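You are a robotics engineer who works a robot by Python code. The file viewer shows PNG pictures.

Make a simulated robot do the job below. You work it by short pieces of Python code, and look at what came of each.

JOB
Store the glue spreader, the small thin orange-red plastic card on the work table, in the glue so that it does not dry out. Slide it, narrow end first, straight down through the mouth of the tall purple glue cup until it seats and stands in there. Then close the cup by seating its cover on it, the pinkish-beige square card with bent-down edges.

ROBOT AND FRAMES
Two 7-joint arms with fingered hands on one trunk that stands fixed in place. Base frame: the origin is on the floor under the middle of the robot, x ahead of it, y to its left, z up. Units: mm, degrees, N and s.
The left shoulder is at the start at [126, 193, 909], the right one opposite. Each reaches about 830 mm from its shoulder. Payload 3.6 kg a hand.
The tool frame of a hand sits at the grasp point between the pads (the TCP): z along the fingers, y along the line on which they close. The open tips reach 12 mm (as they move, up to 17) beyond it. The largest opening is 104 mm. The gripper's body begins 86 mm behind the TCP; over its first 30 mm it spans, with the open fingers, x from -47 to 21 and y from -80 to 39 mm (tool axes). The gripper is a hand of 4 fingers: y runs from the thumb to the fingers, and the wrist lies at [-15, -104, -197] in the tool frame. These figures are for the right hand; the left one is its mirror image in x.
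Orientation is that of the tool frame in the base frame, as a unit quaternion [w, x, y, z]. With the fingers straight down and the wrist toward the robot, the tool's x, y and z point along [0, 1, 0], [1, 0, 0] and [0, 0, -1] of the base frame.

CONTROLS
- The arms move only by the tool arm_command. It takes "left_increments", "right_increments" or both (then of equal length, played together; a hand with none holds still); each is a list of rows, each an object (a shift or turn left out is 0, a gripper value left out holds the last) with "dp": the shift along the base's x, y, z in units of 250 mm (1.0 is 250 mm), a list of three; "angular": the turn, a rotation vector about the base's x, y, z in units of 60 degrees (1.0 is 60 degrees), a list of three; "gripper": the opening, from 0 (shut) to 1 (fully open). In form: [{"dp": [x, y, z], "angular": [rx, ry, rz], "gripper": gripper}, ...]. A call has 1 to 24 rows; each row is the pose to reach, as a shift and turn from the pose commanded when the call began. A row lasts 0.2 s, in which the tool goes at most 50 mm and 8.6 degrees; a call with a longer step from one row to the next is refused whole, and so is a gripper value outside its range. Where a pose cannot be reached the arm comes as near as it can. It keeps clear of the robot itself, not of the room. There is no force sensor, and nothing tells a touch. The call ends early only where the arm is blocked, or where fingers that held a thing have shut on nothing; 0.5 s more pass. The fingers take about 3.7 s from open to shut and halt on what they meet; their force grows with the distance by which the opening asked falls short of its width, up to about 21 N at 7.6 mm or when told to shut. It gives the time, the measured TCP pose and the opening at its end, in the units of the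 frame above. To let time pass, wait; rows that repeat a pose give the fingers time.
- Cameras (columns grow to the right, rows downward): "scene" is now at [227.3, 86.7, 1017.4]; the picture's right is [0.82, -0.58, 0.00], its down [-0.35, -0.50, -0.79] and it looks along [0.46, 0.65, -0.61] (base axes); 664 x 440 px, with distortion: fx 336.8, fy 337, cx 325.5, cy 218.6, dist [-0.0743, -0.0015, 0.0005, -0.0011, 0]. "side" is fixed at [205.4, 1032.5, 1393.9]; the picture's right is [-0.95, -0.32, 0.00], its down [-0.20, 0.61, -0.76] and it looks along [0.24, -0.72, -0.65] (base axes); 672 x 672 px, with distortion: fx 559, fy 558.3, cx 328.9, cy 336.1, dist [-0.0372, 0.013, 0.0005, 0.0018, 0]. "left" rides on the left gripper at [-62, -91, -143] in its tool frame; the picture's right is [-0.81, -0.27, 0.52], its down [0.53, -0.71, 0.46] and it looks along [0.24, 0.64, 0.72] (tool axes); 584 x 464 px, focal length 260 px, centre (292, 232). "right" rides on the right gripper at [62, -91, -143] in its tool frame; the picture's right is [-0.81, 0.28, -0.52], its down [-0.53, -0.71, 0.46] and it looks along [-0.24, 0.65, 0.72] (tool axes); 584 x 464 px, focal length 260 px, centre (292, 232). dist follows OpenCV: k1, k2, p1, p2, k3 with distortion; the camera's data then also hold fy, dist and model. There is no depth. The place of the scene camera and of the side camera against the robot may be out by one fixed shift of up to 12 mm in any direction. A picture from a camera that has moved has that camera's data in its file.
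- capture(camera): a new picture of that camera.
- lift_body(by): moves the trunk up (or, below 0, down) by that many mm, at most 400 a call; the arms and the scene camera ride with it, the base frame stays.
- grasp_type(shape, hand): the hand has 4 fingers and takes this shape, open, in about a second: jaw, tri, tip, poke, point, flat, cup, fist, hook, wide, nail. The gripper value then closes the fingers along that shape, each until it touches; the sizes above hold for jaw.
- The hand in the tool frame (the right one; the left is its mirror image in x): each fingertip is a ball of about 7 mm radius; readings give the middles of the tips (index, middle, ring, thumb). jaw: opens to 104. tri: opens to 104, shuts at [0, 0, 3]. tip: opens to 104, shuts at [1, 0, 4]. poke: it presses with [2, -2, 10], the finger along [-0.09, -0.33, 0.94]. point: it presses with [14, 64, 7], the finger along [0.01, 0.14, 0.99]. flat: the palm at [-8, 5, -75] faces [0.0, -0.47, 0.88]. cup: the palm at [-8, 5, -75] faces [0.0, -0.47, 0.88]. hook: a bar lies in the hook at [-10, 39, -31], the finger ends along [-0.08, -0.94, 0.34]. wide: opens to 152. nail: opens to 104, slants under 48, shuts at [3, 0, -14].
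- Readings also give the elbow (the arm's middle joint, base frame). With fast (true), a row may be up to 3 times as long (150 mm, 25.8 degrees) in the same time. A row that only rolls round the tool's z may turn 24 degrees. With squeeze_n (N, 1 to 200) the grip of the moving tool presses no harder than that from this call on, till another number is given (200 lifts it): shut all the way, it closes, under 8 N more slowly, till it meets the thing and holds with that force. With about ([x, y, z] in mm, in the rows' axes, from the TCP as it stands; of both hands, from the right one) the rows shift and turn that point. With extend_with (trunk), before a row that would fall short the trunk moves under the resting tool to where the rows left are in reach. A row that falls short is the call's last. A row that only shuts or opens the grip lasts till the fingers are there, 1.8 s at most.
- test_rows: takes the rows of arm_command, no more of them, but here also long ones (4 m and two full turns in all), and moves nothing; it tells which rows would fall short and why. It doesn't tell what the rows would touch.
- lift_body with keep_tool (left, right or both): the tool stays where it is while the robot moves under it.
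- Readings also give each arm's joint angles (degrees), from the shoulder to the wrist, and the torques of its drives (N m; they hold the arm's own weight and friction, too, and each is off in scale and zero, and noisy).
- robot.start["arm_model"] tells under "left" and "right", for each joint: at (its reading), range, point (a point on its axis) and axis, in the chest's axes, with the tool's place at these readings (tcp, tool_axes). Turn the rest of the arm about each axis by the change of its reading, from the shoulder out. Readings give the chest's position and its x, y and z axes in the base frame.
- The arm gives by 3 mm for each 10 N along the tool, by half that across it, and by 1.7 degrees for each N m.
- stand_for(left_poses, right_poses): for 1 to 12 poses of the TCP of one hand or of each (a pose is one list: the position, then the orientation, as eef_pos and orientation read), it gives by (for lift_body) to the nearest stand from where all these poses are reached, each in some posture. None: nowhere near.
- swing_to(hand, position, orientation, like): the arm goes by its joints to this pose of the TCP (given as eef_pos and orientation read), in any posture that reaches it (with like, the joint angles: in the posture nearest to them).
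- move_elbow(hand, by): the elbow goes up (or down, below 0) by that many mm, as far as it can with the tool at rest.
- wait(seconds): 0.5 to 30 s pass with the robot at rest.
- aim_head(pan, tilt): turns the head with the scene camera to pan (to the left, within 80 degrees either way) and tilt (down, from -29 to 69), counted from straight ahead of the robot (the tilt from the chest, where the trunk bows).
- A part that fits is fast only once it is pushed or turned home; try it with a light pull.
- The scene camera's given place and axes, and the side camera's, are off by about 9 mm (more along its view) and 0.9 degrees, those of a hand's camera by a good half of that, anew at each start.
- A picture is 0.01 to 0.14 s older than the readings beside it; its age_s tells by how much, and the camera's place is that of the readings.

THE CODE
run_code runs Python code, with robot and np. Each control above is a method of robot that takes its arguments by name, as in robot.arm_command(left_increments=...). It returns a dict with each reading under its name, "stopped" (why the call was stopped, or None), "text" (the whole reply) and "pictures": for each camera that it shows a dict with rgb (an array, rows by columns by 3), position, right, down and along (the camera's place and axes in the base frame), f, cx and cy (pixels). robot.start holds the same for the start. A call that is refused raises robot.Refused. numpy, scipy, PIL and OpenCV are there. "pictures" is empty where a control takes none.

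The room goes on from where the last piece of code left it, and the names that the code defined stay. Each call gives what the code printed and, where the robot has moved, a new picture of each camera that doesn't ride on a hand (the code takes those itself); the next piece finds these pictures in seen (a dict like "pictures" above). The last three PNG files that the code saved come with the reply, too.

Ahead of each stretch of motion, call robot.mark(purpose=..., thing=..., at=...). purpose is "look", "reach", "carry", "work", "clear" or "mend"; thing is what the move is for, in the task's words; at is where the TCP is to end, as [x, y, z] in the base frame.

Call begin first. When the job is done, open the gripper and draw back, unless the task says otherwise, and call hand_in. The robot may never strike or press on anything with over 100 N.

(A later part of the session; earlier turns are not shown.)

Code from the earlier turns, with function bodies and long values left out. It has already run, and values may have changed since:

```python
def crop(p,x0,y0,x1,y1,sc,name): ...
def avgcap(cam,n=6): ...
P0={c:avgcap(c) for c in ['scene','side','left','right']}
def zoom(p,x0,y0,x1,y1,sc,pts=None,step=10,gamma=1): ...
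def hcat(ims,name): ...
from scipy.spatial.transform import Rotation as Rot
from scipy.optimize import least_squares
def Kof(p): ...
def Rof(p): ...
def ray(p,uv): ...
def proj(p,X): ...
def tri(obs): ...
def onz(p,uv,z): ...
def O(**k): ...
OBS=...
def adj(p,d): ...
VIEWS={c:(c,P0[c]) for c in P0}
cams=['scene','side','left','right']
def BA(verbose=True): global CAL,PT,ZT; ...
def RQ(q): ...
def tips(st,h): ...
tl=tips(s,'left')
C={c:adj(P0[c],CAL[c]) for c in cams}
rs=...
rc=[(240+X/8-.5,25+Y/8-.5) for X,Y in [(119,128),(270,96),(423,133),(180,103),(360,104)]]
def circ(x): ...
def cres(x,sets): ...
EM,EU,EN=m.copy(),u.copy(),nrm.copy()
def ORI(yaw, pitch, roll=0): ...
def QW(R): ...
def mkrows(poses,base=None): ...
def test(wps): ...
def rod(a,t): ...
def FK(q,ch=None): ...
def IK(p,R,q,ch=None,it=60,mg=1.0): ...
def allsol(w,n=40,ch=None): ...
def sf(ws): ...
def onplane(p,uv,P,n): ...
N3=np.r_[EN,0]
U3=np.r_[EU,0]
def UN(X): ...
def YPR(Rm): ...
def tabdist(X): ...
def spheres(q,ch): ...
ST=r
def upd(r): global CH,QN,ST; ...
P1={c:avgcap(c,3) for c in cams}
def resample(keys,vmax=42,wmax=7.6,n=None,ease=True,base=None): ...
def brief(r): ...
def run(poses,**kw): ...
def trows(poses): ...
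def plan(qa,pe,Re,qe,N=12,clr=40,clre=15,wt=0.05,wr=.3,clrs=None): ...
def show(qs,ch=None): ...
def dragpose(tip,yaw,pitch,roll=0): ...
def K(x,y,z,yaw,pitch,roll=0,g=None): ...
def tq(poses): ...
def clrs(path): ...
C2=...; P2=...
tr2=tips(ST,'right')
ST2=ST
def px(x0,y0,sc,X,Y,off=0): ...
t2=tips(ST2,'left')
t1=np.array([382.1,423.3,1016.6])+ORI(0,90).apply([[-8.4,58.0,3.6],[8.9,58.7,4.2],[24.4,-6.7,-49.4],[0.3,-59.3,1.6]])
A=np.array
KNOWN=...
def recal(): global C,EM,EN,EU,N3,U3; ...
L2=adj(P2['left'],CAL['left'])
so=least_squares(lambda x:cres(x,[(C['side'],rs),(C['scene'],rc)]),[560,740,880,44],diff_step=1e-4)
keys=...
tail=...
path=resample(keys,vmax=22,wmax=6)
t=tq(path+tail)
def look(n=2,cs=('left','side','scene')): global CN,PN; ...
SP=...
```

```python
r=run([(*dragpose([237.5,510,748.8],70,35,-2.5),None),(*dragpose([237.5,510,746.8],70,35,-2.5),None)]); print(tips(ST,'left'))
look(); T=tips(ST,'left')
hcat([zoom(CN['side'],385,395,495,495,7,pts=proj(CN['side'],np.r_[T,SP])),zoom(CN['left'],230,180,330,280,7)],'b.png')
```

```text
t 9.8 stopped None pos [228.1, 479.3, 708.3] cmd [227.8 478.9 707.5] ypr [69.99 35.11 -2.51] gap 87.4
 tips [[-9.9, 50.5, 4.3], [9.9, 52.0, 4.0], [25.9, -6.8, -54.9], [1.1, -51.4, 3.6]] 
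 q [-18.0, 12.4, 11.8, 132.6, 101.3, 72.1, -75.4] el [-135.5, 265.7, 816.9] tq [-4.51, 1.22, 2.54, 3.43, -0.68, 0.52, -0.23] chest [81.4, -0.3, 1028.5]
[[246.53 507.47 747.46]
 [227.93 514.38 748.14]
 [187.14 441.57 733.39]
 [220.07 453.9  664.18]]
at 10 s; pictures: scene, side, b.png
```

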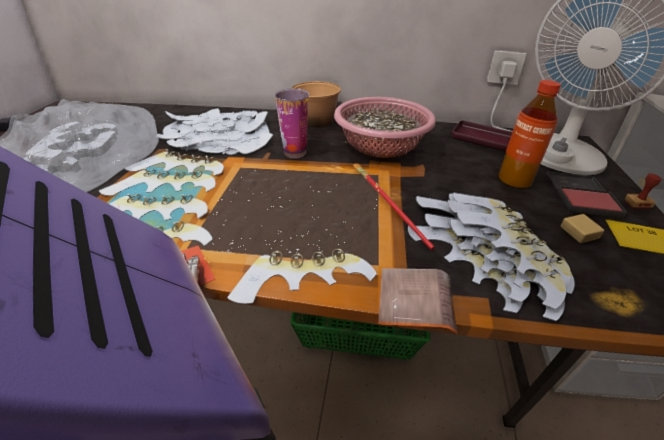

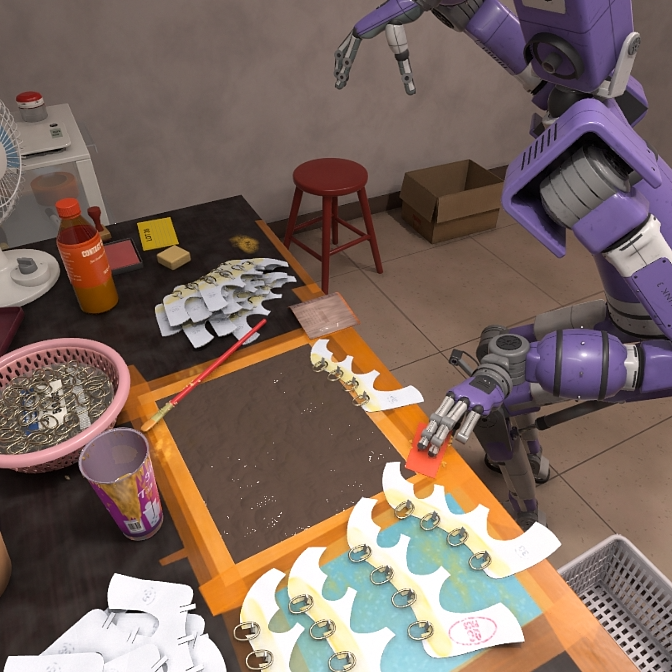

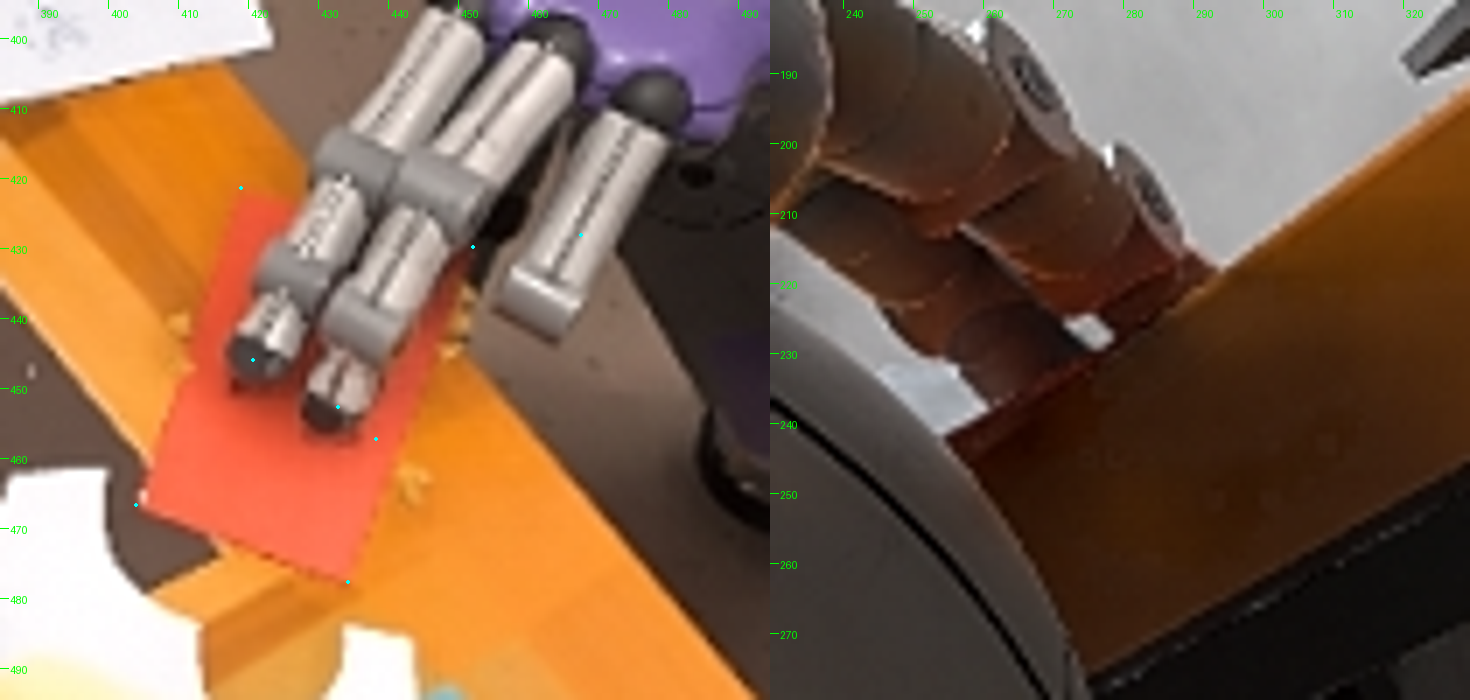

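```python
ps=[(*dragpose([237.5,510,745.6],70,35,-2),None)]
for t in [.12,.3,.5,.7,.88,1]:
    ps.append((*dragpose([237.5-14*t,510-5*t,745.6],70-20*t,35,-2),None))
print(tq(ps))
robot.mark(purpose='work',thing='glue spreader',at=list(map(float,ps[-1][0].round())))
r=run(ps); look(); T=tips(ST,'left'); print(T)
Rz=Rot.from_euler('z',-20,degrees=True); SPp=Rz.apply(A(SP)-[237.5,510,0])+[223.5,505,0]
hcat([zoom(CN['side'],385,395,495,495,8,pts=proj(CN['side'],np.r_[T[:2],SPp])),zoom(CN['left'],200,160,360,320,5,pts=proj(CN['left'],SPp))],'b.png')
```

```text
every row is in reach
t 11.5 stopped None pos [203.3, 478.4, 707.0] cmd [203.4 479.4 706.3] ypr [50.11 34.8  -1.83] gap 87.7
 tips [[-8.0, 51.2, 3.7], [8.9, 50.8, 4.7], [25.9, -6.8, -54.9], [1.1, -51.4, 3.6]] 
 q [-38.0, 20.5, 16.1, 129.1, 90.4, 60.8, -48.0] el [-174.3, 309.9, 912.6] tq [-8.36, 1.19, 2.23, 1.43, -0.15, 0.39, -0.17] chest [81.4, -0.3, 1028.5]
[[228.95 499.18 747.12]
 [216.18 510.22 745.77]
 [151.9  456.93 732.08]
 [186.8  457.8  662.73]]
at 12 s; pictures: scene, side, b.png
```

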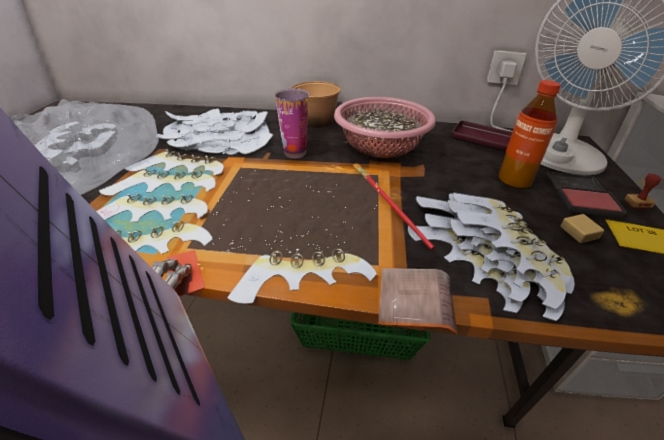

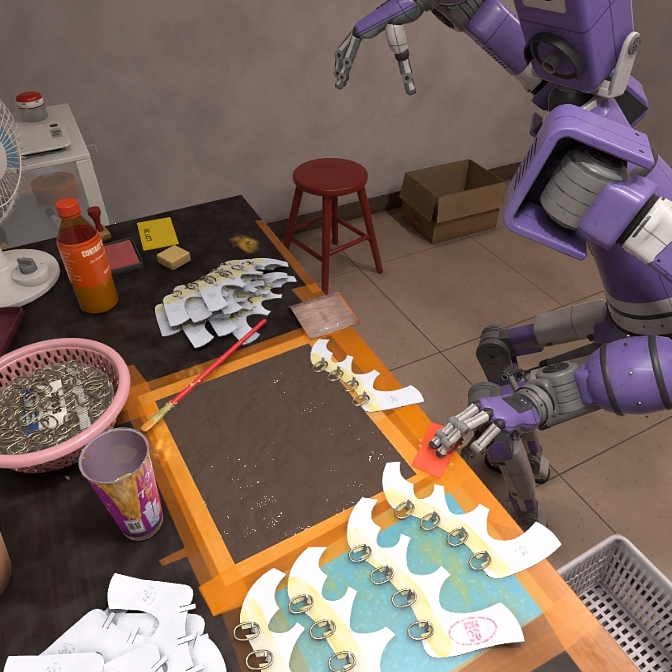

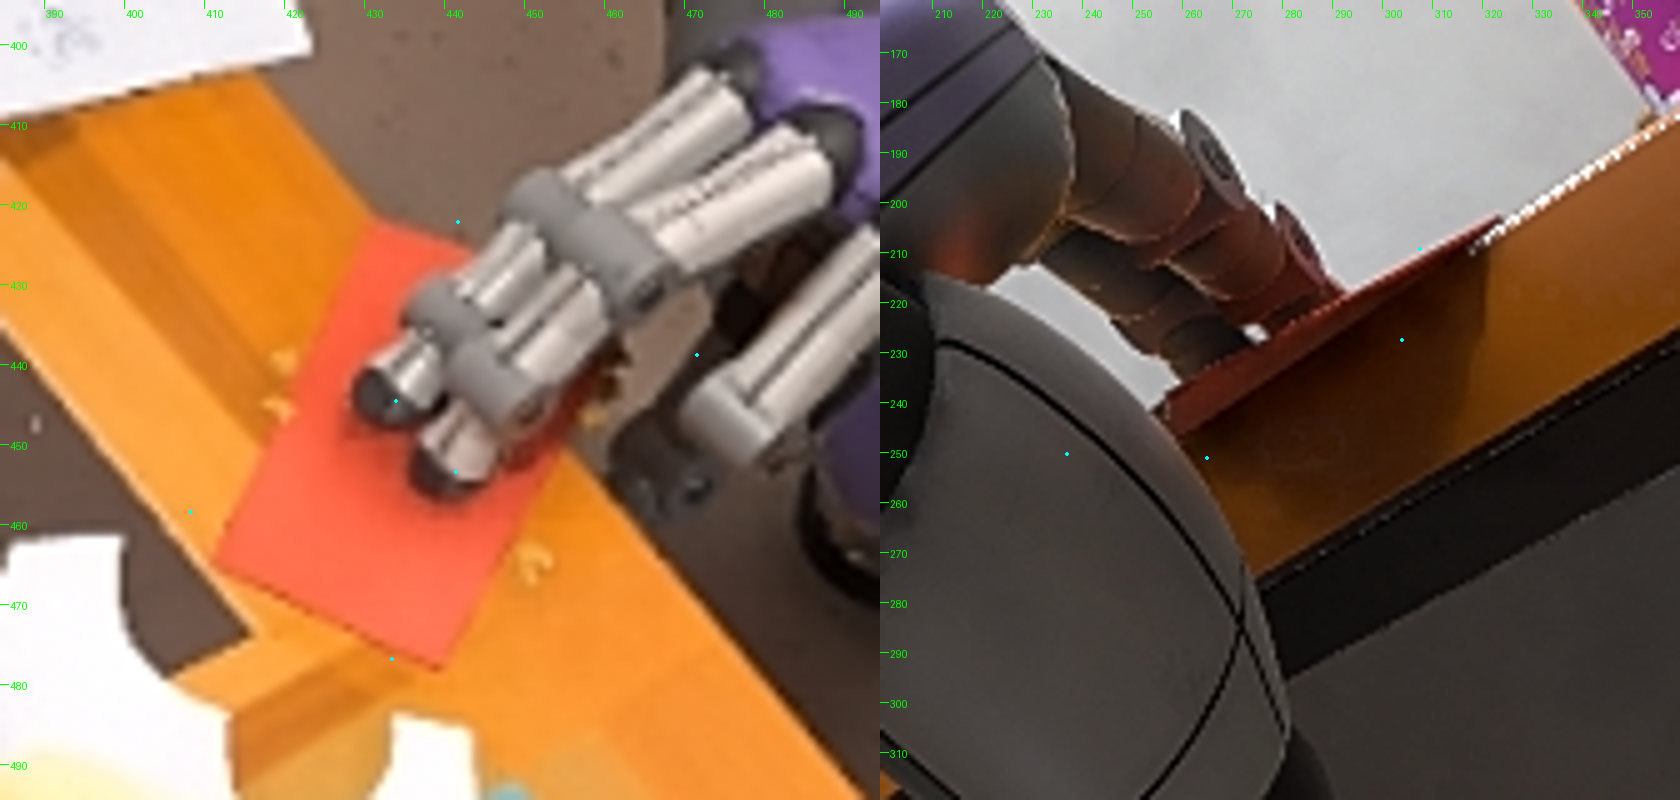

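```python
SP=A(SP); W0=(SP[2]+SP[3])/2; ax0=(SP[0]+SP[1])/2-W0; YAW0=np.degrees(np.arctan2(ax0[1],ax0[0]))
SL=Rot.from_euler('z',-YAW0,degrees=True).apply(SP-W0); SL[:,2]=0; print(SL)
def cardpts(x,z=742.5): return Rot.from_euler('z',x[2],degrees=True).apply(SL)+[x[0],x[1],z]
def fitcard(obs):
    so=least_squares(lambda x:np.concatenate([proj(p,cardpts(x)[i])[0]-uv for p,i,uv in obs]),[215,460,80]); X=cardpts(so.x)
    a=A([np.cos(np.radians(so.x[2])),np.sin(np.radians(so.x[2])),0]); W=A([*so.x[:2],742.5])
    print(so.x,so.fun,'\n corners n',[UN(x)[1].round(1) for x in X],'pinch n',UN(W+8*a)[1],'com n',UN(W+43.5*a)[1]); return so.x
CX=fitcard([(CN['side'],0,px(385,395,8,443,669)),(CN['side'],1,px(385,395,8,211,562)),(CN['side'],2,px(385,395,8,373,214))])
for yw in (66,72,76,80,84):
    print(yw,[tq([dragpose([216,496,754],55,30,0),K(195,445,736,yw-5,10),K(207,458,742,yw,pt)])[:60] for pt in (0,-4,-8)])
```

```text
[[ 89.97  21.61   0.  ]
 [ 88.56 -21.61   0.  ]
 [  1.54 -24.7    0.  ]
 [ -1.54  24.7    0.  ]]
[216.21 456.63  79.68] [ 0.13 -0.1  -0.15 -0.03  0.02  0.15] 
 corners n [np.float64(48.4), np.float64(71.7), np.float64(1.7), np.float64(-28.8)] pinch n -6.953473275857712 com n 22.305236175578543
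66 ['every row is in reach', 'every row is in reach', 'every row is in reach']
72 ['every row is in reach', 'every row is in reach', 'every row is in reach']
76 ['every row is in reach', 'every row is in reach', 'every row is in reach']
80 ['every row is in reach', 'every row is in reach', 'every row is in reach']
84 ['every row is in reach', 'every row is in reach', 'every row is in reach']
at 12 s; pictures: scene, side
```

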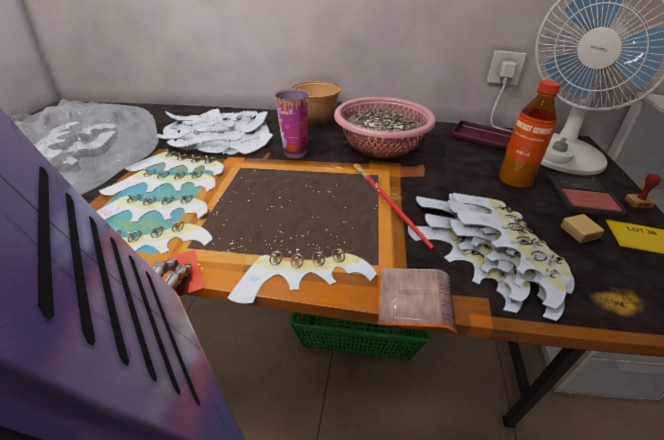

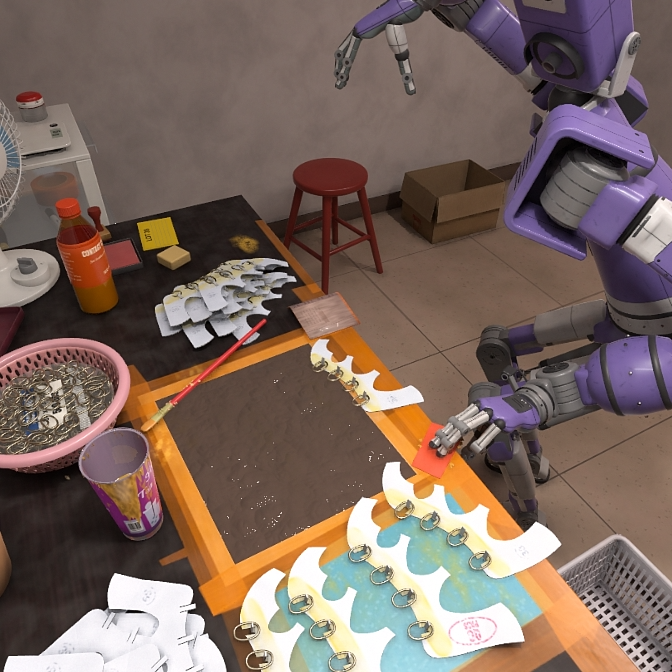

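```python
ps=[(*dragpose([223.5-4*t,505-4.5*t,745.6],50,35,-2),None) for t in (.45,.85,1)]
ps+=[(*dragpose([219.5,500.5,751],50,35,-2),None),(*dragpose([219,499,759],51,33,-2),None)]
pre=A([210,450,762.])
for t in np.linspace(0,1,12)[1:]:
    g=.84+(.25-.84)*t; e=t*t*(3-2*t)*.5+.5*t; R=ORI(51+28.5*e,33-38*e,-2*(1-e)); tip=A([219,499,759])*(1-e)+pre*e+[0,0,4*np.sin(np.pi*t)]
    ps.append((tip-R.apply([0,7+52*g,4]),R,g))
for a in ps: g=a[2] or .84; print(a[0].round(1),'thumb',UN(a[0]+a[1].apply([0,-7-52*g,3.5])).round(1),'ring',(a[0]+a[1].apply([26,5,-34])).round())
t=tq(ps);print(t)
if t.startswith('every'):
    r=run(ps[:3])
    robot.mark(purpose='reach',thing='glue spreader',at=[213,457,742])
    r=run(ps[3:]); look(); T=tips(ST,'left'); print(T); SPp=cardpts(CX+[-4,-4.5,0])
    hcat([zoom(CN['side'],395,385,505,495,8,pts=proj(CN['side'],np.r_[T,SPp])),zoom(CN['left'],230,200,390,360,5,pts=proj(CN['left'],np.r_[T,SPp]))],'b.png')
```

```text
[201.6 477.3 706.3] thumb [-134.   -35.1  -77.8] ring [165. 475. 729.]
[200.  475.5 706.3] thumb [-133.9  -37.5  -77.8] ring [164. 473. 729.]
[199.4 474.9 706.3] thumb [-133.8  -38.4  -77.8] ring [163. 472. 729.]
[199.4 474.9 711.7] thumb [-133.8  -38.4  -72.4] ring [163. 472. 735.]
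[200.2 474.1 718.6] thumb [-132.4  -36.8  -66.4] ring [163. 470. 740.]
[202.8 473.  721.2] thumb [-129.8  -32.5  -62.3] ring [166. 467. 742.]
[204.7 471.5 723.6] thumb [-127.3  -28.6  -58.5] ring [167. 464. 743.]
[206.6 469.5 725.8] thumb [-124.7  -24.9  -54.8] ring [169. 459. 744.]
[208.2 467.  728. ] thumb [-122.4  -21.7  -50.9] ring [171. 454. 744.]
[209.4 464.4 730.1] thumb [-120.5  -19.1  -46.7] ring [172. 448. 744.]
[210.2 461.5 732.2] thumb [-118.9  -17.4  -42.3] ring [174. 442. 744.]
[210.6 458.5 734.3] thumb [-117.8  -16.6  -37.7] ring [175. 436. 743.]
[210.6 455.5 736.3] thumb [-116.8  -16.7  -32.9] ring [176. 431. 743.]
[210.3 452.6 738.2] thumb [-116.   -17.5  -28. ] ring [177. 426. 743.]
[210. 450. 740.] thumb [-115.2  -18.8  -23.2] ring [177. 422. 743.]
[209.6 447.8 741.7] thumb [-114.4  -20.2  -18.5] ring [178. 419. 744.]
every row is in reach
t 12.3 stopped None pos [198.5, 474.6, 708.2] cmd [199.4 474.9 706.3] ypr [50.01 34.92 -1.82] gap 86.9
 tips [[-8.0, 51.2, 3.7], [8.9, 50.8, 4.7], [25.9, -6.8, -54.9], [1.1, -51.4, 3.6]] 
 q [-38.6, 20.0, 15.6, 129.5, 89.5, 61.1, -47.6] el [-176.3, 306.5, 917.8] tq [-8.54, 0.2, 2.03, 2.03, -0.16, 0.52, -0.19] chest [81.4, -0.4, 1028.5]
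t 15.6 stopped None pos [209.2, 447.2, 742.0] cmd [209.6 447.8 741.7] ypr [79.53 -4.98 -0.11] gap 25.6
 tips [[-8.7, 19.6, 4.4], [8.2, 18.7, 4.4], [25.2, -7.0, -55.8], [0.0, -20.4, 2.9]] 
 q [-5.1, 9.5, 5.7, 106.3, 58.8, 97.3, -62.5] el [-85.6, 248.7, 767.4] tq [-4.04, 1.61, 1.83, 3.76, -0.56, 0.66, -0.12] chest [81.4, -0.2, 1028.8]
[[218.2  448.26 761.92]
 [201.6  451.41 760.99]
 [174.44 397.72 730.14]
 [210.09 451.77 721.93]]
at 16 s; pictures: scene, side, b.png
```

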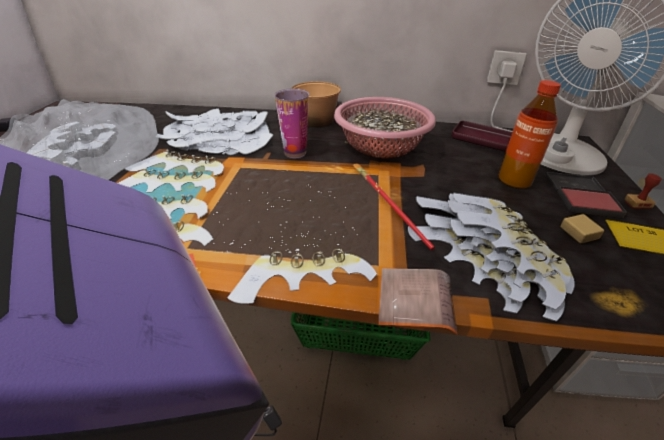

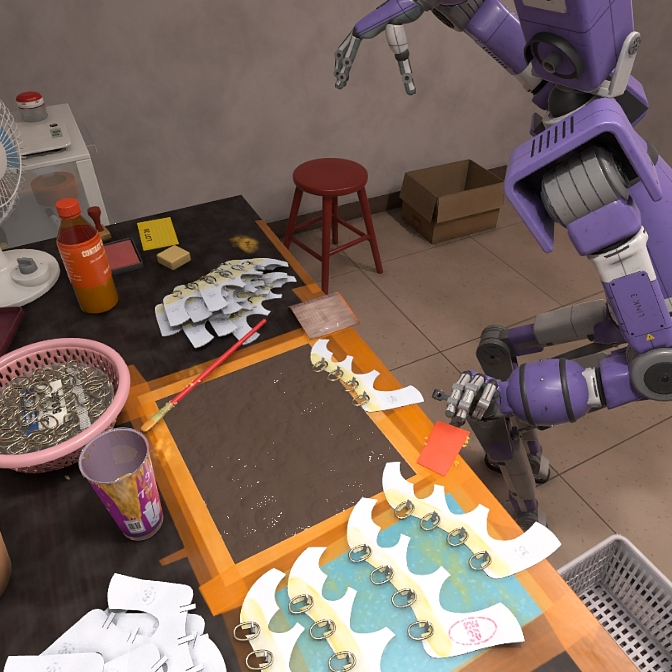

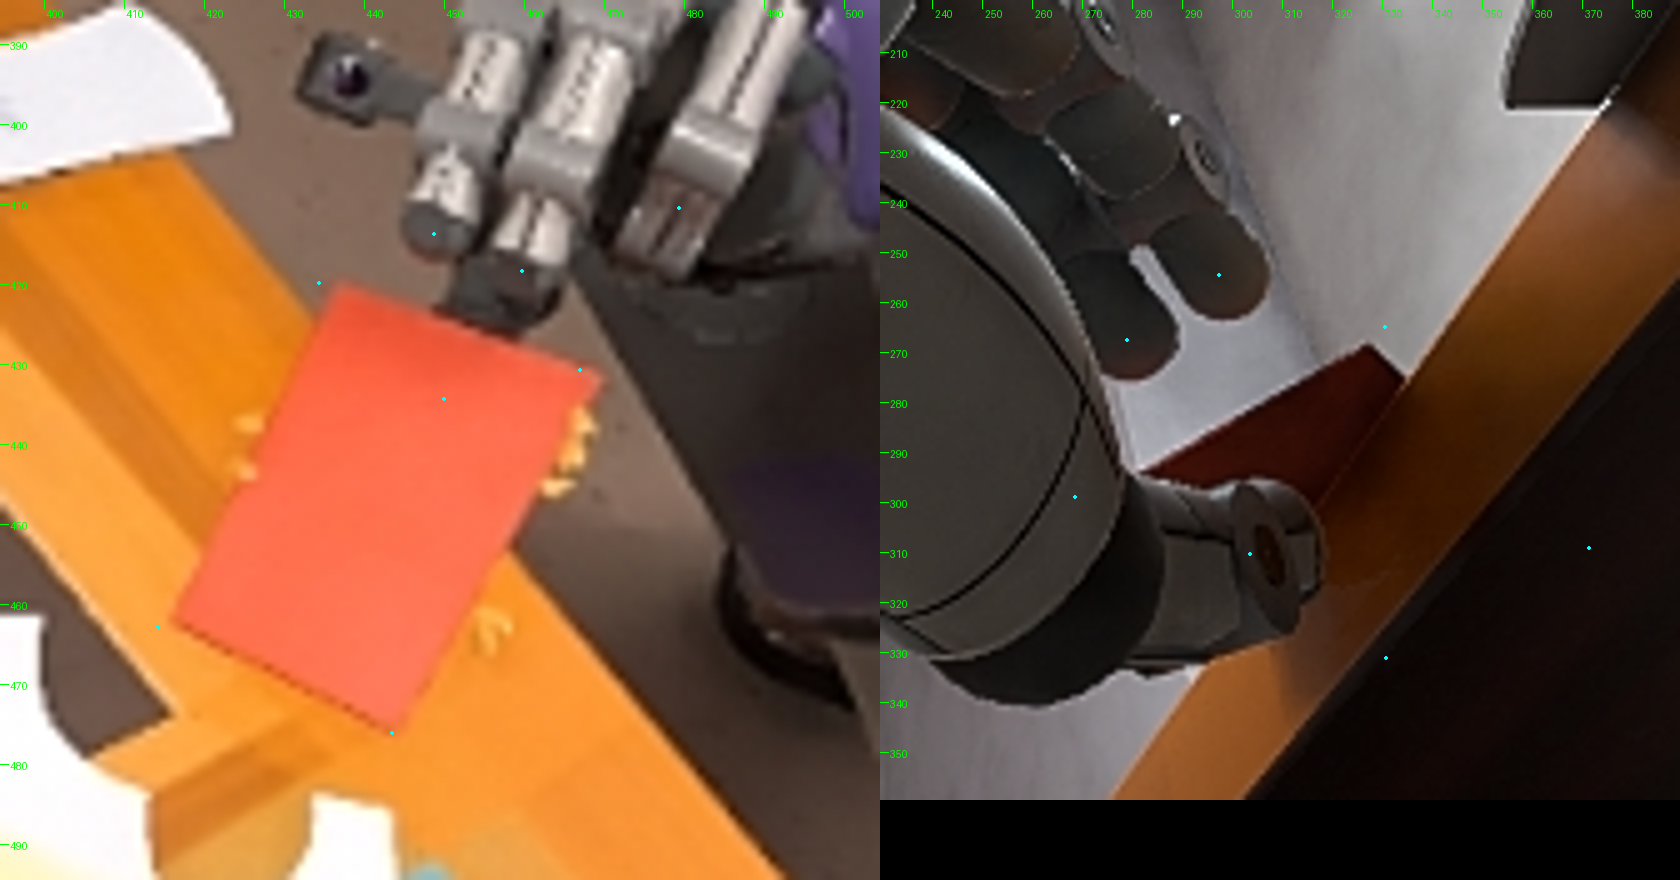

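```python
CX=fitcard([(CN['side'],0,px(395,385,8,401,738)),(CN['side'],1,px(395,385,8,173,622)),(CN['side'],2,px(395,385,8,343,281)),(CN['side'],3,px(395,385,8,604,375)),(CN['left'],2,px(230,200,5,1369,343,880))])
a=A([np.cos(np.radians(CX[2])),np.sin(np.radians(CX[2])),0]); pin=A([CX[0],CX[1],742.6])+8.5*a
R=ORI(CX[2],-6); p=pin-R.apply([0,0,3.6]); print(p,UN(pin),UN(p+R.apply([0,-8,3])))
robot.mark(purpose='reach',thing='glue spreader',at=list(map(float,p.round())))
r=run(resample([(p,R,.17)],n=2)+[(p,R,0.)],squeeze_n=12)
look(); T=tips(ST,'left'); print(T); SPp=cardpts(CX)
hcat([zoom(CN['side'],395,385,505,495,8,pts=proj(CN['side'],np.r_[T,SPp])),zoom(CN['left'],230,200,390,360,5,pts=proj(CN['left'],np.r_[T,SPp]))],'b.png')
```

```text
[209.05 452.58  78.91] [ 0.23  0.06 -0.42  1.01 -0.9   0.79 -0.96  0.3  -1.23 -1.06] 
 corners n [np.float64(41.4), np.float64(64.2), np.float64(-6.5), np.float64(-36.5)] pinch n -14.814429749402366 com n 14.713550621784789
[210.   457.41 742.22] [-119.97  -14.4     1.99] [-120.1   -14.2    -6.03]
t 17.7 stopped None pos [209.1, 458.1, 742.1] cmd [210.  457.4 742.2] ypr [78.95 -6.12 -0.06] gap 0.1
 tips [[-7.9, 4.7, 3.9], [9.4, 6.5, 2.4], [25.9, -6.9, -56.5], [0.4, -6.6, 3.5]] 
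 q [-5.0, 11.5, 6.1, 104.8, 59.8, 98.2, -61.4] el [-85.8, 259.1, 770.6] tq [-3.11, 2.11, 2.07, 3.41, -0.55, 0.75, -0.21] chest [81.3, 0.8, 1030.1]
[[217.5  459.9  747.2 ]
 [200.19 461.57 748.81]
 [173.06 408.65 729.19]
 [209.52 462.28 735.91]]
at 18 s; pictures: scene, side, b.png
```

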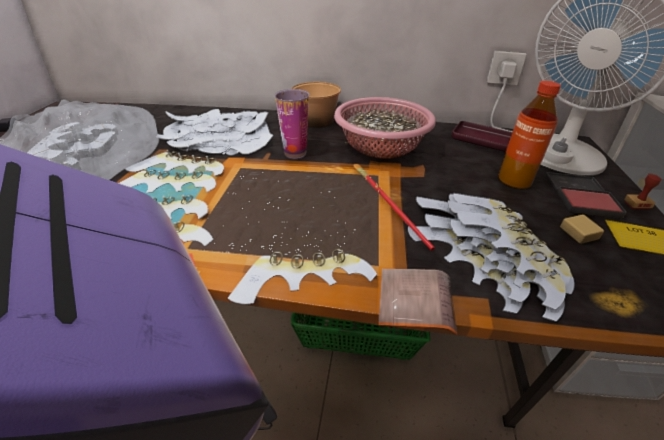

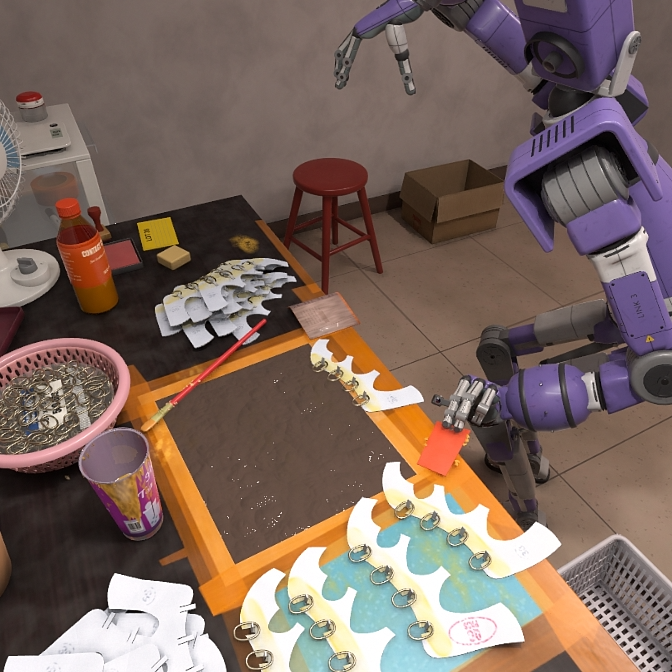

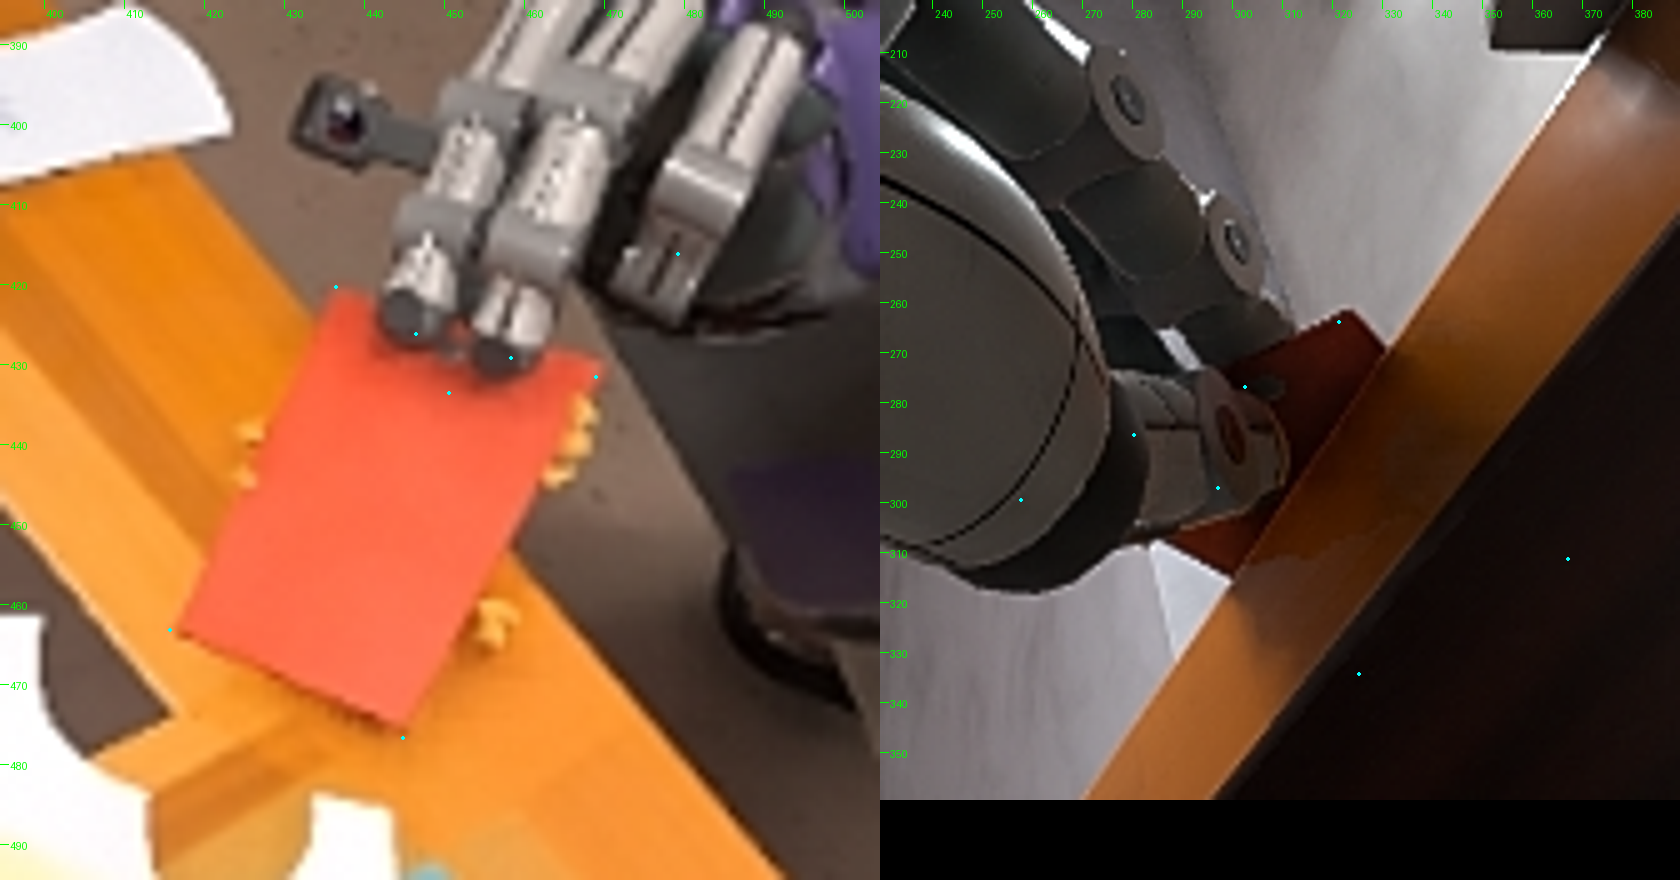

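```python
HS=np.array([[0,-8,3,9],[0,-22,-35,14],[0,-40,-80,28],[0,0,84,5],[26,5,-34,7],[-62,-91,-143,25],[15,-60,-138,40],[15,-104,-197,50]],float)
best=[]
for name,keys in dict(
 a=[K(211,459,785,77,-5),K(230,478,850,68,0),K(300,530,925,55,14),K(400,600,985,48,36),K(490,670,1005,48,60),K(535,708,990,49.5,76)],
 b=[K(211,459,785,77,-5),K(232,472,850,64,0),K(320,510,925,44,14),K(430,580,985,40,36),K(500,665,1005,45,60),K(535,708,990,49.5,76)],
 c=[K(211,459,785,77,-5),K(228,485,850,72,0),K(290,545,925,62,14),K(385,615,985,55,36),K(485,678,1005,51,60),K(535,708,990,49.5,76)]).items():
    path=resample(keys); print(name,len(path),clrs(path),tq(path+[K(545,718,975,49.5,79),K(552,727,900,49.5,83),K(554,728,865,49.5,85)]))
    q=QN.copy(); qs=[]
    for a_ in path: q,e=IK(a_[0],a_[1],q); qs.append(q)
    if name=='a': show(qs[::2]); KA=keys
robot.mark(purpose='carry',thing='glue spreader',at=[555,729,862])
r=run(resample(KA[:1],vmax=14))
look(); T=tips(ST,'left'); print(T)
CT=ORI(CX[2],-6).inv().apply(cardpts(CX)-[209.5,457.8,742.2])
def cardw(): return A(ST['left_eef_pos'])+RQ(ST['left_orientation']).apply(CT)
hcat([zoom(CN['side'],400,365,510,475,8,pts=proj(CN['side'],np.r_[T,cardw()])),zoom(CN['left'],230,200,390,360,5,pts=proj(CN['left'],np.r_[T,cardw()]))],'b.png')
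```

```text
a 14 [14, 46, 66, 81, 100, 129, 165, 188, 191, 191, 189, 183, 171, 163] : row 5, 6, 7, 8, 9, 10, 11, 12, 13, 14, 15, 16, 17 (row 5: joint 4 at its end (1 is at the shoulder); short b
[ -8.  12.   7. 111.  61.  96. -64.] [210. 458. 767.] [78. -6. -0.] el [-97. 263. 782.] wr [157. 279. 644.] clr 14.0 164.0
[-20.  19.  15. 133.  73.  83. -68.] [230. 478. 851.] [68.  0. -0.] el [-133.  302.  836.] wr [142. 301. 747.] clr 66.0 161.0
[-27.  29.  34. 143. 100.  68. -72.] [284. 520. 908.] [57.  9. -0.] el [-131.  357.  879.] wr [156. 351. 838.] clr 93.0 145.0
[-37.  45.  63. 143. 145.  62. -83.] [349. 567. 957.] [51. 23.  1.] el [-93. 433. 950.] wr [195. 406. 939.] clr 159.0 165.0
[-65.  58.  91. 130. 163.  55. -71.] [410. 612. 978.] [45. 31. -1.] el [ -42.  472. 1048.] wr [241. 465. 990.] clr 189.0 202.0
[-65.  66.  93. 110. 163.  37. -67.] [467. 666. 976.] [37. 33. -3.] el [   1.  491. 1040.] wr [283. 540. 996.] clr 184.0 201.0
[-65.  76.  94.  88. 163.  17. -61.] [513. 713. 954.] [ 27.  38. -10.] el [  52.  503. 1030.] wr [317. 612. 993.] clr 157.0 197.0
b 17 [12, 41, 61, 75, 92, 105, 121, 143, 169, 188, 190, 191, 190, 188, 181, 170, 163] : row 7, 8, 9, 11, 12, 13, 14, 15, 16, 17, 18, 19, 20 (row 7: joint 4 at its end (1 is at the shoulder); short
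c 14 [14, 45, 61, 69, 92, 125, 164, 188, 191, 191, 189, 183, 171, 163] : row 6, 7, 8, 9, 10, 11, 12, 13, 14, 15, 16, 17 (row 6: joint 4 at its end (1 is at the shoulder); short by 3
t 18.9 stopped None pos [210.1, 460.2, 786.8] cmd [211. 459. 785.] ypr [77.15 -5.03  0.24] gap 0.1
 tips [[-10.1, 5.6, 4.0], [9.2, 5.4, 3.1], [24.4, -3.9, -64.9], [0.4, -6.6, 3.5]] 
 q [-10.4, 12.6, 8.2, 116.1, 61.5, 92.9, -65.5] el [-107.5, 264.3, 789.0] tq [-3.49, 2.86, 2.35, 3.32, -0.69, 0.82, -0.2] chest [81.2, 0.8, 1030.1]
[[220.75 461.36 792.69]
 [201.73 464.79 792.49]
 [171.99 402.93 777.33]
 [210.59 464.26 780.53]]
at 19 s; pictures: scene, side, b.png
```

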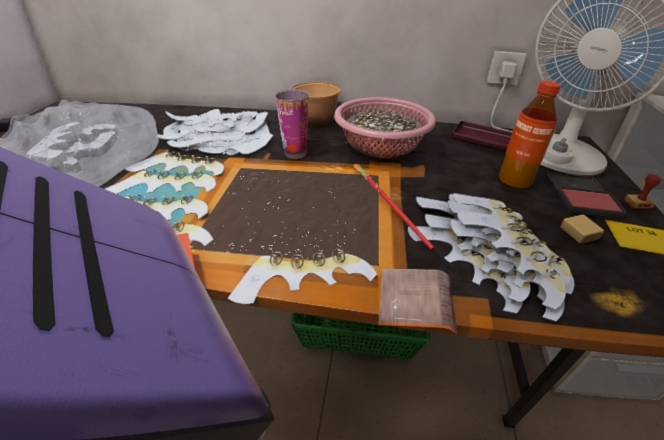

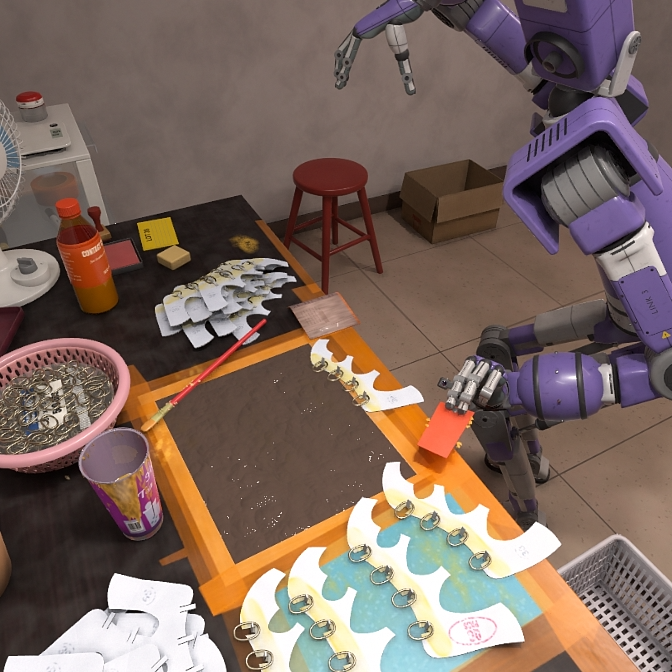

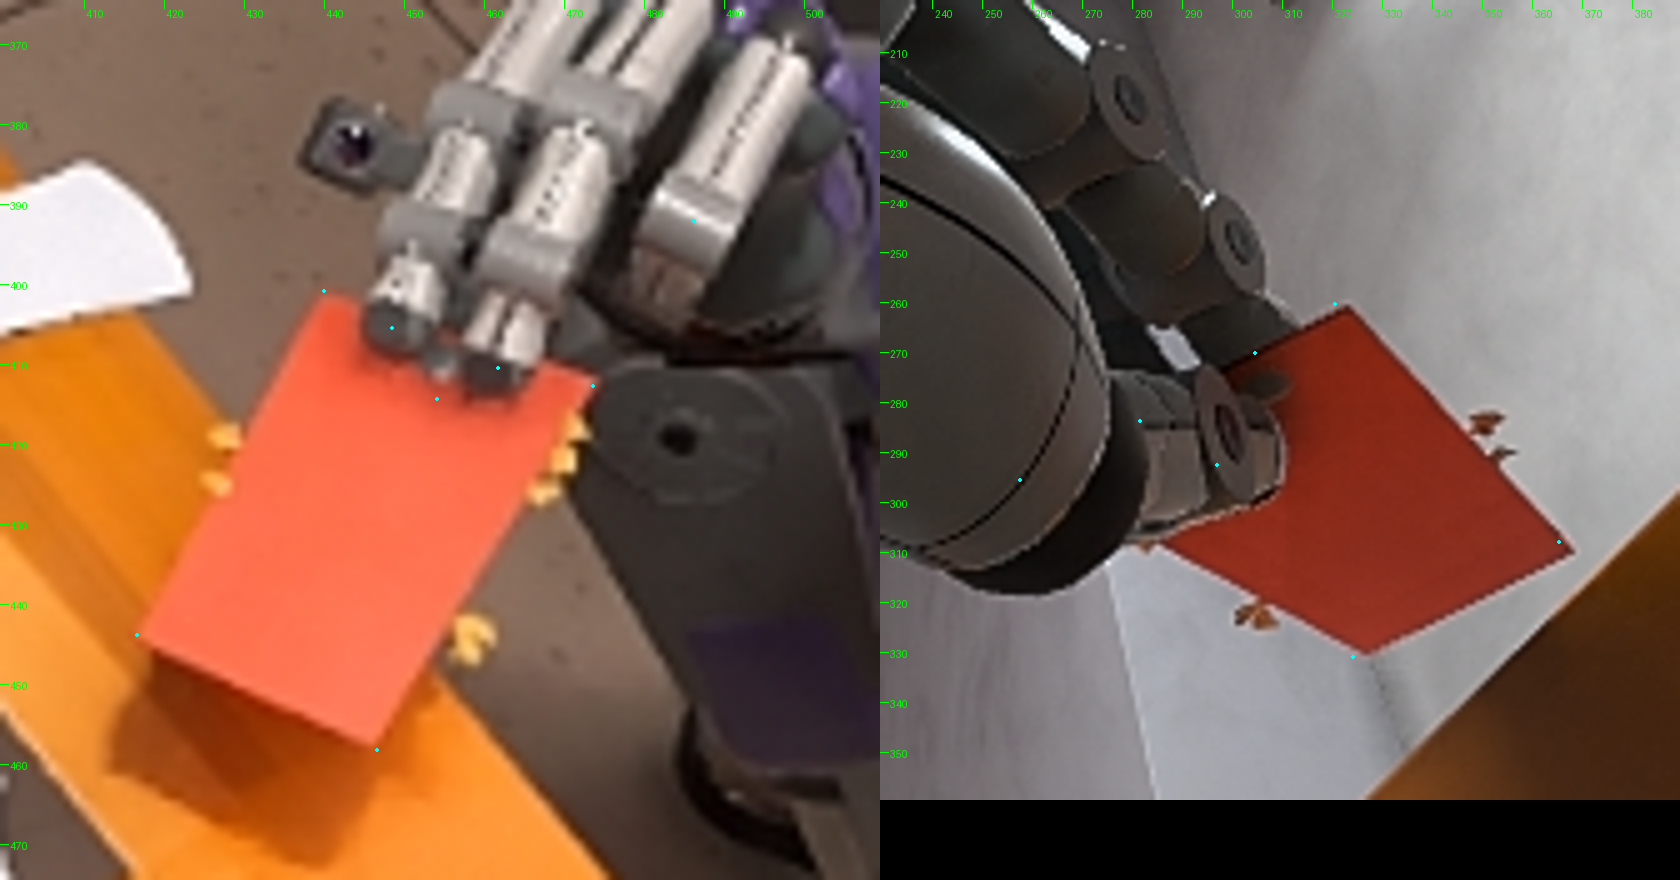

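```python
pe,Re,_=K(540,712,988,49.5,77)
tail=[K(548,721,972,49.5,79),K(552,727,900,49.5,83),K(556,730,862,49.5,84)]
cands=[]
for qe in ([-10,110,80,35,65,-65,20],[60,70,10,35,60,-65,20],[130,60,-35,35,30,-75,10]):
    Q=plan(QN,pe,Re,qe,N=14,clr=55,clre=20,wt=.08,clrs=35); show(Q)
    ps=[FK(q) for q in Q[1:]]; keys=[(a[0],Rot.from_matrix(a[1]),None) for a in ps]; keys[-1]=(pe,Re,None)
    path=resample(keys); print(len(path),tq(path+tail)); cands.append(path)
```

```text
[-10.  13.   8. 116.  62.  93. -66.] [211. 461. 787.] [77. -5.  0.] el [-107.  266.  791.] wr [153. 281. 666.] clr 31.0 166.0
[-16.  15.  16. 122.  64.  82. -59.] [225. 486. 825.] [67. -5.  1.] el [-126.  282.  817.] wr [138. 319. 704.] clr 40.0 155.0
[-21.  16.  25. 127.  67.  71. -52.] [242. 503. 857.] [58. -4.  2.] el [-140.  294.  840.] wr [125. 351. 741.] clr 53.0 146.0
[-24.  18.  33. 128.  70.  60. -44.] [261. 521. 869.] [50.  0.  4.] el [-147.  306.  857.] wr [117. 384. 767.] clr 57.0 137.0
[-26.  21.  41. 127.  72.  48. -37.] [282. 542. 876.] [43.  5.  5.] el [-147.  322.  869.] wr [114. 420. 792.] clr 55.0 123.0
[-26.  25.  48. 124.  74.  37. -29.] [306. 566. 881.] [37. 11.  6.] el [-139.  343.  877.] wr [120. 459. 818.] clr 56.0 107.0
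[-25.  30.  55. 120.  74.  25. -22.] [331. 593. 888.] [32. 17.  6.] el [-125.  369.  884.] wr [132. 499. 847.] clr 65.0 96.0
[-24.  36.  61. 115.  74.  13. -14.] [358. 619. 896.] [28. 24.  5.] el [-104.  398.  892.] wr [151. 535. 881.] clr 91.0 96.0
[-23.  44.  66. 109.  73.   1.  -7.] [386. 644. 905.] [25. 31.  3.] el [-77. 428. 905.] wr [176. 567. 918.] clr 116.0 112.0
[-22.  52.  70. 103.  72. -10.   1.] [415. 667. 916.] [24. 39.  1.] el [-44. 456. 923.] wr [208. 594. 958.] clr 118.0 135.0
[-22.  61.  73.  96.  70. -22.   7.] [445. 687. 928.] [23. 47. -2.] el [ -5. 481. 945.] wr [ 246.  614. 1000.] clr 122.0 163.0
[-21.  71.  75.  87.  68. -33.  14.] [474. 703. 942.] [24. 55. -5.] el [ 39. 498. 973.] wr [ 289.  626. 1042.] clr 128.0 195.0
[-21.  82.  76.  78.  66. -44.  20.] [500. 714. 956.] [28. 63. -7.] el [  87.  506. 1003.] wr [ 336.  630. 1083.] clr 136.0 212.0
[-21.  93.  77.  68.  64. -55.  26.] [523. 718. 971.] [35. 70. -6.] el [ 137.  504. 1035.] wr [ 385.  625. 1121.] clr 147.0 237.0
[-22. 104.  78.  58.  62. -65.  31.] [540. 712. 988.] [49. 77. -0.] el [ 187.  490. 1065.] wr [ 434.  611. 1157.] clr 161.0 264.0
17 : row 12, 13, 14, 15, 16, 17, 18, 19, 20 (row 12: joint 1 at its end (1 is at the shoulder); short by 28.0 mm 
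[-10.  13.   8. 116.  62.  93. -66.] [211. 461. 787.] [77. -5.  0.] el [-107.  266.  791.] wr [153. 281. 666.] clr 31.0 166.0
[-16.  15.  16. 122.  63.  81. -58.] [231. 482. 826.] [66. -5.  1.] el [-125.  282.  815.] wr [140. 319. 704.] clr 40.0 153.0
[-20.  17.  25. 127.  65.  69. -51.] [253. 495. 860.] [56. -5.  3.] el [-137.  294.  836.] wr [131. 350. 741.] clr 54.0 143.0
[-22.  18.  33. 129.  66.  57. -44.] [278. 508. 878.] [47. -1.  5.] el [-141.  306.  848.] wr [127. 382. 770.] clr 56.0 131.0
[-22.  21.  41. 128.  67.  44. -36.] [307. 524. 890.] [39.  3.  7.] el [-135.  322.  852.] wr [133. 417. 798.] clr 54.0 114.0
[-19.  25.  48. 125.  67.  31. -29.] [339. 546. 898.] [34.  8.  9.] el [-119.  343.  847.] wr [147. 455. 825.] clr 55.0 93.0
[-13.  30.  54. 121.  65.  17. -21.] [373. 571. 906.] [30. 13. 10.] el [-91. 368. 839.] wr [171. 491. 854.] clr 66.0 76.0
[ -5.  36.  57. 116.  61.   3. -15.] [410. 597. 916.] [28. 19.  9.] el [-53. 395. 830.] wr [201. 522. 887.] clr 96.0 75.0
[  5.  42.  57. 110.  57. -11.  -9.] [447. 623. 924.] [27. 26.  8.] el [ -6. 419. 826.] wr [236. 547. 919.] clr 129.0 74.0
[ 17.  47.  53. 103.  51. -25.  -4.] [482. 649. 931.] [28. 33.  5.] el [ 47. 438. 829.] wr [275. 567. 953.] clr 139.0 84.0
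[ 32.  52.  47.  96.  45. -39.  -0.] [513. 672. 939.] [29. 41.  2.] el [101. 453. 843.] wr [314. 583. 990.] clr 138.0 81.0
[ 48.  56.  37.  87.  39. -51.   3.] [535. 691. 948.] [31. 49. -0.] el [151. 463. 867.] wr [ 351.  595. 1030.] clr 139.0 78.0
[ 66.  59.  26.  78.  32. -63.   6.] [547. 705. 958.] [35. 58. -3.] el [194. 467. 899.] wr [ 383.  604. 1071.] clr 141.0 100.0
[ 85.  60.  13.  68.  26. -73.   8.] [549. 713. 970.] [39. 68. -4.] el [230. 466. 938.] wr [ 411.  609. 1112.] clr 147.0 137.0
[104.  59.  -1.  58.  19. -83.   9.] [540. 712. 988.] [49. 77. -0.] el [257. 461. 983.] wr [ 433.  611. 1156.] clr 160.0 182.0
18 : row 13, 14, 15, 16, 17, 18, 19, 20, 21 (row 13: joint 1, 5 at its end (1 is at the shoulder); short by 26.0 
[-10.  13.   8. 116.  62.  93. -66.] [211. 461. 787.] [77. -5.  0.] el [-107.  266.  791.] wr [153. 281. 666.] clr 31.0 166.0
[-18.  16.   8. 126.  59.  79. -56.] [256. 427. 813.] [55. -1.  1.] el [-132.  282.  823.] wr [132. 276. 705.] clr 50.0 181.0
[-24.  20.   7. 132.  58.  63. -46.] [297. 379. 808.] [35.  8.  1.] el [-146.  303.  853.] wr [115. 273. 732.] clr 50.0 191.0
[-31.  24.   3. 127.  62.  44. -36.] [286. 320. 679.] [15. 36. -5.] el [-156.  320.  884.] wr [ 70. 271. 710.] clr 46.0 215.0
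[-29.  29.   5. 132.  64.  29. -25.] [316. 271. 683.] [ -9.  40. -21.] el [-140.  347.  882.] wr [ 98. 282. 731.] clr 59.0 188.0
[-24.  35.   8. 136.  66.  16. -13.] [355. 229. 722.] [-29.  37. -33.] el [-111.  375.  870.] wr [145. 294. 764.] clr 54.0 151.0
[-15.  40.  14. 139.  67.   4.  -2.] [397. 209. 777.] [-40.  33. -37.] el [-72. 398. 852.] wr [200. 310. 805.] clr 51.0 113.0
[ -3.  43.  24. 137.  68.  -7.   8.] [456. 248. 840.] [-38.  31. -31.] el [-24. 414. 831.] wr [257. 350. 857.] clr 52.0 83.0
[  8.  46.  30. 130.  65. -21.  14.] [502. 310. 864.] [-32.  36. -29.] el [ 20. 428. 825.] wr [298. 394. 898.] clr 69.0 75.0
[ 20.  50.  32. 121.  62. -34.  18.] [542. 382. 881.] [-25.  42. -28.] el [ 66. 441. 828.] wr [333. 437. 940.] clr 79.0 80.0
[ 34.  53.  30. 110.  56. -47.  20.] [571. 458. 899.] [-15.  49. -27.] el [114. 452. 842.] wr [364. 477. 984.] clr 90.0 75.0
[ 50.  56.  24.  99.  50. -59.  19.] [587. 532. 920.] [ -4.  56. -25.] el [159. 460. 865.] wr [ 392.  514. 1028.] clr 104.0 75.0
[ 67.  58.  17.  86.  41. -69.  17.] [588. 602. 941.] [  9.  63. -22.] el [199. 464. 897.] wr [ 414.  548. 1071.] clr 120.0 97.0
[ 85.  60.   7.  72.  31. -76.  14.] [573. 663. 963.] [ 25.  70. -16.] el [232. 465. 937.] wr [ 429.  581. 1113.] clr 139.0 136.0
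[104.  60.  -4.  58.  21. -82.  11.] [540. 712. 988.] [49. 77. -0.] el [253. 463. 985.] wr [ 433.  610. 1157.] clr 160.0 184.0
32 : row 17, 18, 19, 20, 21, 22, 23, 24 (row 17: joint 1, 5 at its end (1 is at the shoulder); short by 60.0 mm a
at 19 s; pictures: scene, side
```

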